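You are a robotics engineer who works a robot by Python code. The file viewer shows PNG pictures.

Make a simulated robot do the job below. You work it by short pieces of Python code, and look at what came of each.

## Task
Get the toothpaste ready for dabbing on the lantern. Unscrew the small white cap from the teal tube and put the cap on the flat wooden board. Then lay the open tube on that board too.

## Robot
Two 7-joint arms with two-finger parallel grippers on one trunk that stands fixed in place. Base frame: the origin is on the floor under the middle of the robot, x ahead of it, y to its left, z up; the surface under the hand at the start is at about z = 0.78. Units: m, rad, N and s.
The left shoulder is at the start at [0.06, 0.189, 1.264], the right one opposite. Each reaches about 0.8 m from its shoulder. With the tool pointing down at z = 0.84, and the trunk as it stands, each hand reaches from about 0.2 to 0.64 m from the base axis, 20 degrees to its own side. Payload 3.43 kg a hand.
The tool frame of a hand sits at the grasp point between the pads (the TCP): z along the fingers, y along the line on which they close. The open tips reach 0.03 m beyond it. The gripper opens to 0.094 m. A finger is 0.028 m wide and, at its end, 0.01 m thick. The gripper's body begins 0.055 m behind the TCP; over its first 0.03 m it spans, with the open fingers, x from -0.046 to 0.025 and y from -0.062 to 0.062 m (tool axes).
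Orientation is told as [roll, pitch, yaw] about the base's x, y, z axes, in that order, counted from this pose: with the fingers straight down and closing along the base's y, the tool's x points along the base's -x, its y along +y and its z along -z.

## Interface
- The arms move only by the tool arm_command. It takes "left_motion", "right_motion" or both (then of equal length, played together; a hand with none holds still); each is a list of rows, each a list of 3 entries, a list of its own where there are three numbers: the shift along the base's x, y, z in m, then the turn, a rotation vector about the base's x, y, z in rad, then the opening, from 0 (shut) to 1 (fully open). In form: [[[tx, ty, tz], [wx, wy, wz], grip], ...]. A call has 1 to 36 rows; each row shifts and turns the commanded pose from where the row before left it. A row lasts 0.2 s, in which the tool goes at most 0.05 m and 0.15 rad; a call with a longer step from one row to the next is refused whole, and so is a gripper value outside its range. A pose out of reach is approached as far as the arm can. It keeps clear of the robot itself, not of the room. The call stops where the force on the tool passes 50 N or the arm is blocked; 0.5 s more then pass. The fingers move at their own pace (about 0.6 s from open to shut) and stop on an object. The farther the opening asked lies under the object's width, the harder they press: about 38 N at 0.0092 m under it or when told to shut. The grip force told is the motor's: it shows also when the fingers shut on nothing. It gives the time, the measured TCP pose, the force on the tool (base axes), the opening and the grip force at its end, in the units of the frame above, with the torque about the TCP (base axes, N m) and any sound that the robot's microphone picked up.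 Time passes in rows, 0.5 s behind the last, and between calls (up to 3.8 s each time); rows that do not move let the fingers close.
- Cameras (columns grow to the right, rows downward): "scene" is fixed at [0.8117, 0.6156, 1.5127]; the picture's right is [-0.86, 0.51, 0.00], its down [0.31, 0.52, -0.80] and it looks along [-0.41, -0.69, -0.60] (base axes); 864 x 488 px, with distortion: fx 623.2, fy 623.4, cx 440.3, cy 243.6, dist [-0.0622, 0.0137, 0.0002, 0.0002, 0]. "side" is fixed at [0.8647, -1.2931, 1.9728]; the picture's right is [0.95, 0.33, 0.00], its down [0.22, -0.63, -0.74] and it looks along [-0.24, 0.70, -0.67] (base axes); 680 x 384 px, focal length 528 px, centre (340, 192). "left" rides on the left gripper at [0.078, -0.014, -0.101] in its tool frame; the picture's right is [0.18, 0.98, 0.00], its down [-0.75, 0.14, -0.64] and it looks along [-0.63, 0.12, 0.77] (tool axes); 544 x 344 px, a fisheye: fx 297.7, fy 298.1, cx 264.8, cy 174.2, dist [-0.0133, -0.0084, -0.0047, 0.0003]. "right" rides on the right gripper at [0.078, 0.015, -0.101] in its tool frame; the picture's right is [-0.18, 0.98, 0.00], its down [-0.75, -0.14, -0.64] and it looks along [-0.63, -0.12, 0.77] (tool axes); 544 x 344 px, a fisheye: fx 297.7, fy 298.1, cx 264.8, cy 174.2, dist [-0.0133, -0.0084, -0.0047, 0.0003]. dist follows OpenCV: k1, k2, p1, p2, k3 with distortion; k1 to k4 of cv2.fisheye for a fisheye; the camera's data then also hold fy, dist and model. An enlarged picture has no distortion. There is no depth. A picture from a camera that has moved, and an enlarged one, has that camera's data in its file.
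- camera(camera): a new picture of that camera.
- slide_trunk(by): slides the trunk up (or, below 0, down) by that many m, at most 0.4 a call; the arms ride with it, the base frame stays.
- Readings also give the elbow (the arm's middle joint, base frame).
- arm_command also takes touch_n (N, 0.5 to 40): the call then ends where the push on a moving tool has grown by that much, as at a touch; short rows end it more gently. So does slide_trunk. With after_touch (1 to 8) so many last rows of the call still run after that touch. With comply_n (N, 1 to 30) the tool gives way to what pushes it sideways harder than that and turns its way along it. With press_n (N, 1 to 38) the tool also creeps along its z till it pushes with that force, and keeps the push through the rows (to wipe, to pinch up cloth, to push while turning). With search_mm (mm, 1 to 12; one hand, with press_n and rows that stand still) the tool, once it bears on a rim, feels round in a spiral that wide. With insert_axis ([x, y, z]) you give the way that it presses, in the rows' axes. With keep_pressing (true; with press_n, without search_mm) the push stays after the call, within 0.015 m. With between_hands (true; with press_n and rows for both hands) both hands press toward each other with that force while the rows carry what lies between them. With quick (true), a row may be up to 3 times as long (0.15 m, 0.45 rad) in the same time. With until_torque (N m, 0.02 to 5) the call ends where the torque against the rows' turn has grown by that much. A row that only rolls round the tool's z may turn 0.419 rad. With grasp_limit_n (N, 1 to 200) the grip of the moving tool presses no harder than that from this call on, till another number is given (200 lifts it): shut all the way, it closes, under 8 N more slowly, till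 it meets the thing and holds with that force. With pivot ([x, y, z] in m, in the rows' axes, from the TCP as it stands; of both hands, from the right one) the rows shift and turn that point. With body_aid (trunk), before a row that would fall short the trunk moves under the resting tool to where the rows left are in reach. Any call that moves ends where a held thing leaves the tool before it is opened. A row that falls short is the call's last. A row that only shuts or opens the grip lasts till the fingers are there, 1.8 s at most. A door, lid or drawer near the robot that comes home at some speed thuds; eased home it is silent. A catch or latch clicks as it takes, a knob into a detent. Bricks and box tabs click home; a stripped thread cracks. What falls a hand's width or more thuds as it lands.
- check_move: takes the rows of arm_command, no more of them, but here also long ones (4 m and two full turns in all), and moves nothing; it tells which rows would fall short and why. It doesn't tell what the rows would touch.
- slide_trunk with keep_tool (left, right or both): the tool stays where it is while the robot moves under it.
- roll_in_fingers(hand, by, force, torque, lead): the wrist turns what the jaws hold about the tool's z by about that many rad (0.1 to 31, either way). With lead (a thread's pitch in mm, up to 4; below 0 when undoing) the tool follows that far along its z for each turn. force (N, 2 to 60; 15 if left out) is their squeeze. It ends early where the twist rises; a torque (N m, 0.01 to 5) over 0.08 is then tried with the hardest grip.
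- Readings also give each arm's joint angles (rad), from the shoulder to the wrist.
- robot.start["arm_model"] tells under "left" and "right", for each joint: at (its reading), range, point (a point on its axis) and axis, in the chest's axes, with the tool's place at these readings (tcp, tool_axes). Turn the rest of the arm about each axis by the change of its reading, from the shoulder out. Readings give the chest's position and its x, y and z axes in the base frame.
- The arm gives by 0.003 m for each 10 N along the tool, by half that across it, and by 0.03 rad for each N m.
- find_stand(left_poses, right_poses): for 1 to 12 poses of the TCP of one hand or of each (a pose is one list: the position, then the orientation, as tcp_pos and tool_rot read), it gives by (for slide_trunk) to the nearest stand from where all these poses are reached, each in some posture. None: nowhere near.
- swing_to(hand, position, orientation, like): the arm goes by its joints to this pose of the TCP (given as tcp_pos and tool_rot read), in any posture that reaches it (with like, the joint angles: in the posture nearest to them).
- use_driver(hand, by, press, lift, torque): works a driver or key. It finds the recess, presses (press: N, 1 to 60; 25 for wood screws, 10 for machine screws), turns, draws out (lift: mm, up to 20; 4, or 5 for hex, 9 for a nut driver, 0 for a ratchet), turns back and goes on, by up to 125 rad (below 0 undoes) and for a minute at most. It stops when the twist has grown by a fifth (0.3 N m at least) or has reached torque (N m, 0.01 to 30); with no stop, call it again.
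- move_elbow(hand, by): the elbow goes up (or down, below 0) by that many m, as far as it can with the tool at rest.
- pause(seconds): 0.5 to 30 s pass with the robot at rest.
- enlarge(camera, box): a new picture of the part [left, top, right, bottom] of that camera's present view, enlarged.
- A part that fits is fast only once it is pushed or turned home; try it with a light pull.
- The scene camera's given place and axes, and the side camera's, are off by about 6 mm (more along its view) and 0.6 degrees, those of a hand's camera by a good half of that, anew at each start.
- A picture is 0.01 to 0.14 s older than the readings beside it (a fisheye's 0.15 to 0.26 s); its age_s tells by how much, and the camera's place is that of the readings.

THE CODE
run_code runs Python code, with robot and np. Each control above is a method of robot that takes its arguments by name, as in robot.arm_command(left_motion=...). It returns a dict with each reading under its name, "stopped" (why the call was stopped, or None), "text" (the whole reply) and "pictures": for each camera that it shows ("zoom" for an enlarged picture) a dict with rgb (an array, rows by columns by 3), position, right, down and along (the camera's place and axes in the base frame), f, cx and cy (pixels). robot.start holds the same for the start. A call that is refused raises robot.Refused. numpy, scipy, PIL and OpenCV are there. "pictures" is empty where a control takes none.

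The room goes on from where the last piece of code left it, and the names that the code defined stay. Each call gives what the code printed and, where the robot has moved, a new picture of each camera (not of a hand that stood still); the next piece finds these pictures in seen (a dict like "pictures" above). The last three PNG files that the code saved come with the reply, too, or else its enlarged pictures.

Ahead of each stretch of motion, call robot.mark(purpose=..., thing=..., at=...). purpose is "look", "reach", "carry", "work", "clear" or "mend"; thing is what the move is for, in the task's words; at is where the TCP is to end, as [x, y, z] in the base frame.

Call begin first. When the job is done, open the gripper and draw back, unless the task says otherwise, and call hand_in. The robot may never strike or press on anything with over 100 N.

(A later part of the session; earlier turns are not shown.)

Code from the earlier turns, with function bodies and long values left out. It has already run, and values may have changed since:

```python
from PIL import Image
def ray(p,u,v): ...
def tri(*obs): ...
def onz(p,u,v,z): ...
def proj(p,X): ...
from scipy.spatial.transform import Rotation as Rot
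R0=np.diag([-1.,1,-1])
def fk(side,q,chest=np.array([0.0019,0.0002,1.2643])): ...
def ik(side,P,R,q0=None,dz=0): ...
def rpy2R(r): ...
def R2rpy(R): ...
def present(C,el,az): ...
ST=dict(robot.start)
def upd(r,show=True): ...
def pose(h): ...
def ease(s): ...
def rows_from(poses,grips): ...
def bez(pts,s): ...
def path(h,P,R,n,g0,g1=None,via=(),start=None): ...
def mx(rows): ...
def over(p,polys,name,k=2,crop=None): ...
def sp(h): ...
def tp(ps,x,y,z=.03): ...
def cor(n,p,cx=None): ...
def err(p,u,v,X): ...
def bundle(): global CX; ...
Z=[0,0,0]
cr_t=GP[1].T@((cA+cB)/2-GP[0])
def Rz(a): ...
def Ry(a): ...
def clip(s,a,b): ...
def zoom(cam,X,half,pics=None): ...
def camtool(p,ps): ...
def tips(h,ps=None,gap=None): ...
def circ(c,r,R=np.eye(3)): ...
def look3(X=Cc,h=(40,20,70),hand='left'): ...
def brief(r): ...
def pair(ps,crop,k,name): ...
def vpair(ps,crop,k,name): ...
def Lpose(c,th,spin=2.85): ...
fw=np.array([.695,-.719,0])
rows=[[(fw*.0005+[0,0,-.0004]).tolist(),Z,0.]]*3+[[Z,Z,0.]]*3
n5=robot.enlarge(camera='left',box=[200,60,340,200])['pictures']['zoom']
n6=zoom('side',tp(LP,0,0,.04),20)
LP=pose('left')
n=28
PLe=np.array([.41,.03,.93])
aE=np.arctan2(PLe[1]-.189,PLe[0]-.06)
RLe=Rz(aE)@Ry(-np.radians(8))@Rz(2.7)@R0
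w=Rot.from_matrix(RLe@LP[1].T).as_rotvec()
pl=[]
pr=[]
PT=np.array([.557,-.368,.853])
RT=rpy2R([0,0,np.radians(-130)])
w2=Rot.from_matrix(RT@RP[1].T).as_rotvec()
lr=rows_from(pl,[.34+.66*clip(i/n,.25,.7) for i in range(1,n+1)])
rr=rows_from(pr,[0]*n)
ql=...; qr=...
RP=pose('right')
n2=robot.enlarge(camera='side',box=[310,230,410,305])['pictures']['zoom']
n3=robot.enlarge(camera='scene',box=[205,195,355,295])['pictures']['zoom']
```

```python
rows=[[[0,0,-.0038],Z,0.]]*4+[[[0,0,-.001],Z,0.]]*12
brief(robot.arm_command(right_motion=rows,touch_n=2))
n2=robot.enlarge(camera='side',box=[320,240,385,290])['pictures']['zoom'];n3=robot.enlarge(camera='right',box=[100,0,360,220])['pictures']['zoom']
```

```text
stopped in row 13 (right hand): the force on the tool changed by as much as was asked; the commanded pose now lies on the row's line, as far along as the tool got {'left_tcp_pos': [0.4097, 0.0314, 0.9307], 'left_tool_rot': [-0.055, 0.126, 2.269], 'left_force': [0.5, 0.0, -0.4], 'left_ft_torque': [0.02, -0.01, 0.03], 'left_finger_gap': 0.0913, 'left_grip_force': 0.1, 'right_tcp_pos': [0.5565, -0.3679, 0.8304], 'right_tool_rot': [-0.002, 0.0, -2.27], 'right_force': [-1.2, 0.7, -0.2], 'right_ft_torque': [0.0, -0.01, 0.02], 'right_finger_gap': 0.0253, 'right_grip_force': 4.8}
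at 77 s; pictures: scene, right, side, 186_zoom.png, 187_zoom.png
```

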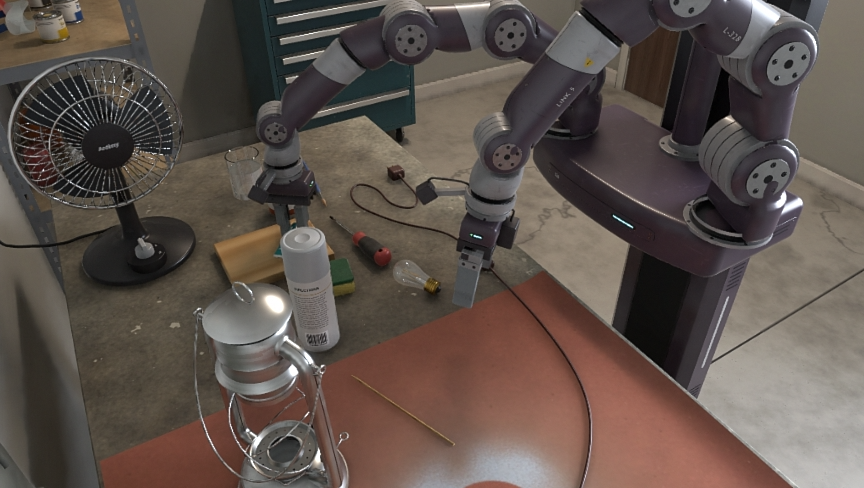

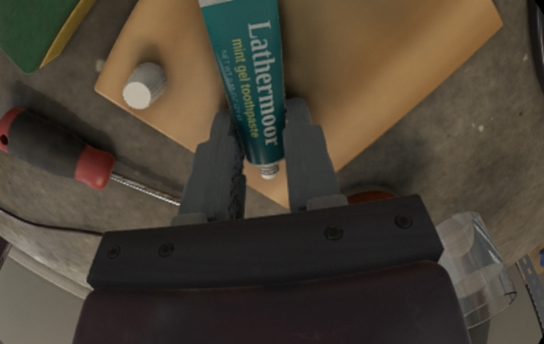

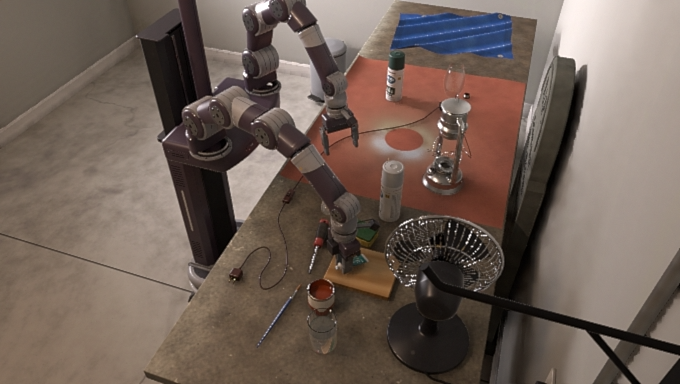

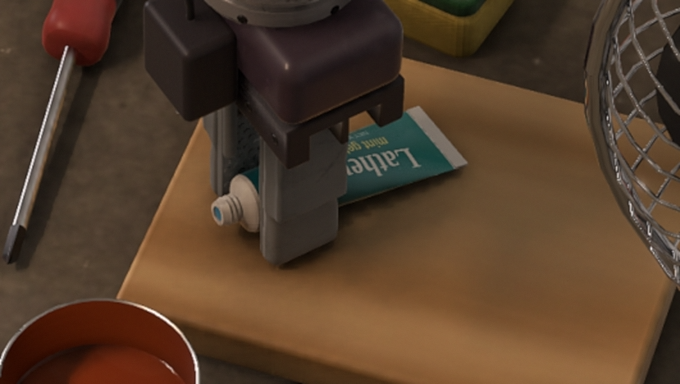

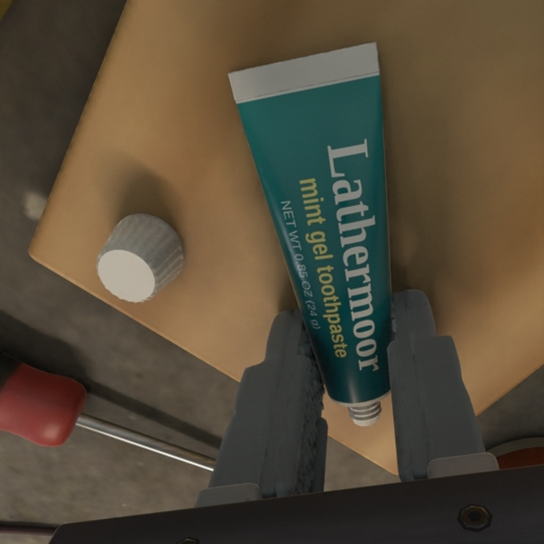

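```python
RP=pose('right');PE=np.array([.42,-.39,.94]);n=14
pr=[(bez([RP[0],RP[0]+[0,0,.045],RP[0]+[-.01,-.005,.075],PE],ease(i/n)),RP[1]) for i in range(n+1)]
rows=[[Z,Z,.45]]+rows_from(pr,[.45+.55*clip(i/n,.45,.9) for i in range(1,n+1)])
c=robot.check_move(right_motion=rows)['text'];print(c,mx(rows))
if c.startswith('every'):
    robot.mark(purpose='clear',thing='open tube',at=PE.tolist())
    r=upd(robot.arm_command(right_motion=rows))
    n2=robot.enlarge(camera='side',box=[310,230,410,305]);n3=robot.enlarge(camera='side',box=[328,243,378,283]);n4=zoom('left',[.58,-.34,.8],55)
```

```text
every row is in reach (np.float64(0.023865468978493516), np.float64(0.0))
time: 81.0
left_tcp_pos: [0.4097, 0.0314, 0.9307]
left_tool_rot: [-0.055, 0.126, 2.269]
left_force: [-0.6, -0.2, 0.6]
left_ft_torque: [0.01, 0.0, -0.02]
left_finger_gap: 0.0913
left_grip_force: 0.1
left_joint angles: [-0.421, 0.138, 0.682, 1.667, 0.012, 0.518, 2.683]
left_elbow: [0.2073, 0.1237, 1.3285]
right_tcp_pos: [0.4197, -0.3908, 0.9401]
right_tool_rot: [-0.007, 0.001, -2.266]
right_force: [0.0, 0.4, 0.2]
right_ft_torque: [0.02, 0.0, 0.01]
right_finger_gap: 0.093
right_grip_force: 0.1
right_joint angles: [0.51, 0.321, 0.562, 1.463, 0.003, 0.799, 1.752]
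right_elbow: [0.2299, -0.2817, 1.3126]
right joints allow a turn about the tool's z of: [1.222, -4.712]
trunk travel left (down, up): [-0.659, 0.331]
chest position: [0.0013, -0.0004, 1.0873]
chest axes: [[1.0, 0.0, -0.0013], [0.0, 1.0, 0.0009], [0.0013, -0.0009, 1.0]]
Traceback (most recent call last):
  File "code39", line 9, in <module>
    n2=robot.enlarge(camera='side',box=[310,230,410,305]);n3=robot.enlarge(camera='side',box=[328,243,378,283]);n4=zoom('left',[.58,-.34,.8],55)
                                                                                                                   ~~~~^^^^^^^^^^^^^^^^^^^^^^^^^
  File "code14", line 7, in zoom
    return robot.enlarge(camera=cam,box=[int(max(0,u-half)),int(max(0,v-half)),int(min(W_,u+half)),int(min(H_,v+half))])['pictures']['zoom']
           ~~~~~~~~~~~~~^^^^^^^^^^^^^^^^^^^^^^^^^^^^^^^^^^^^^^^^^^^^^^^^^^^^^^^^^^^^^^^^^^^^^^^^^^^^^^^^^^^^^^^^^^^^^^^^
Refused: -123 is not a number from 0 to 344
at 81 s; pictures: scene, right, side, 191_zoom.png, 192_zoom.png
```

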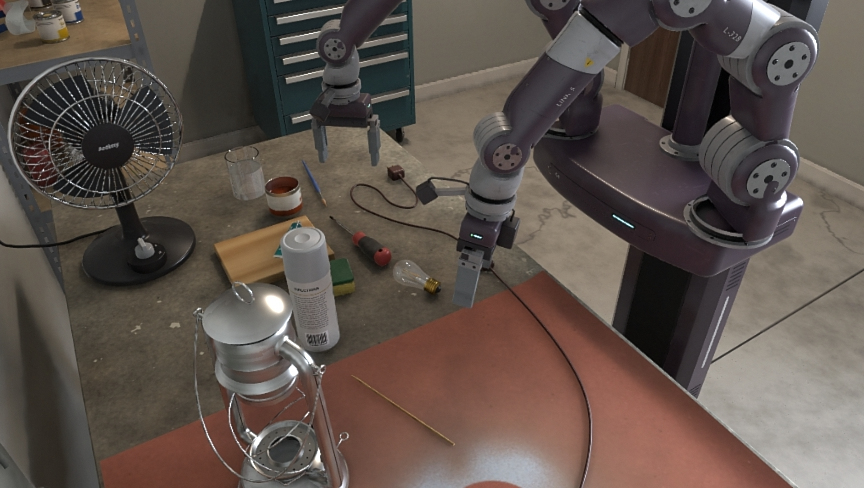

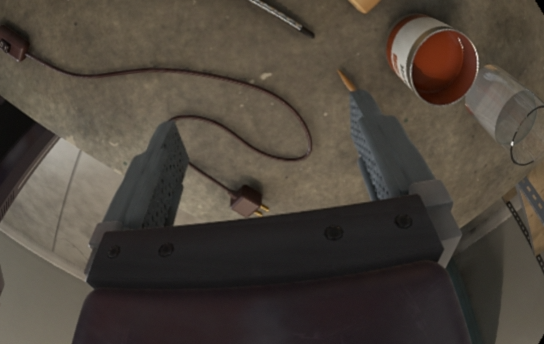

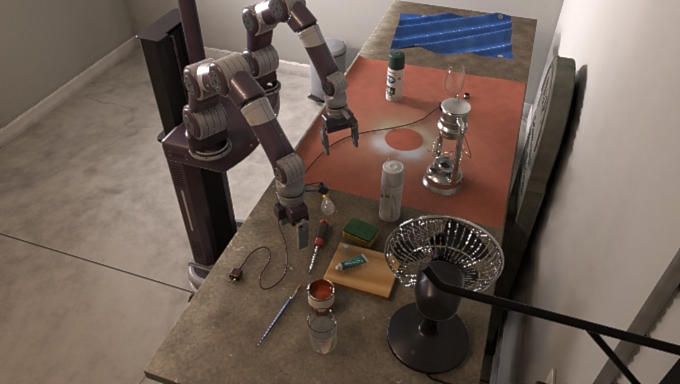

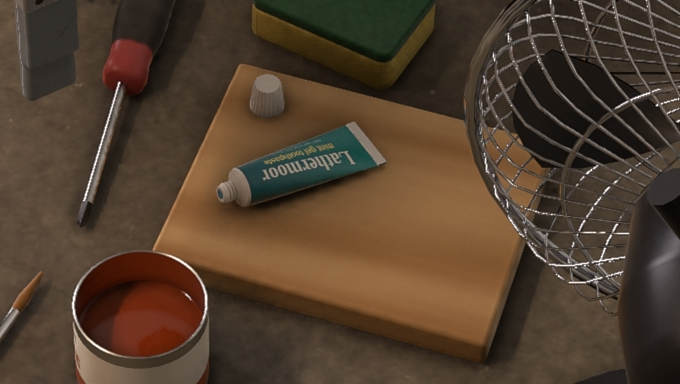

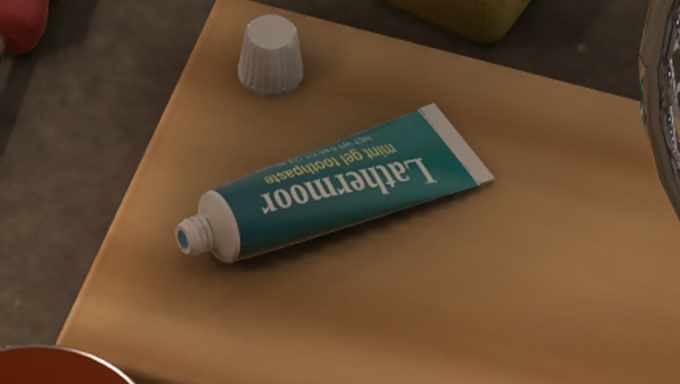

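Request:
hand_in()

```text
Handed in.
```

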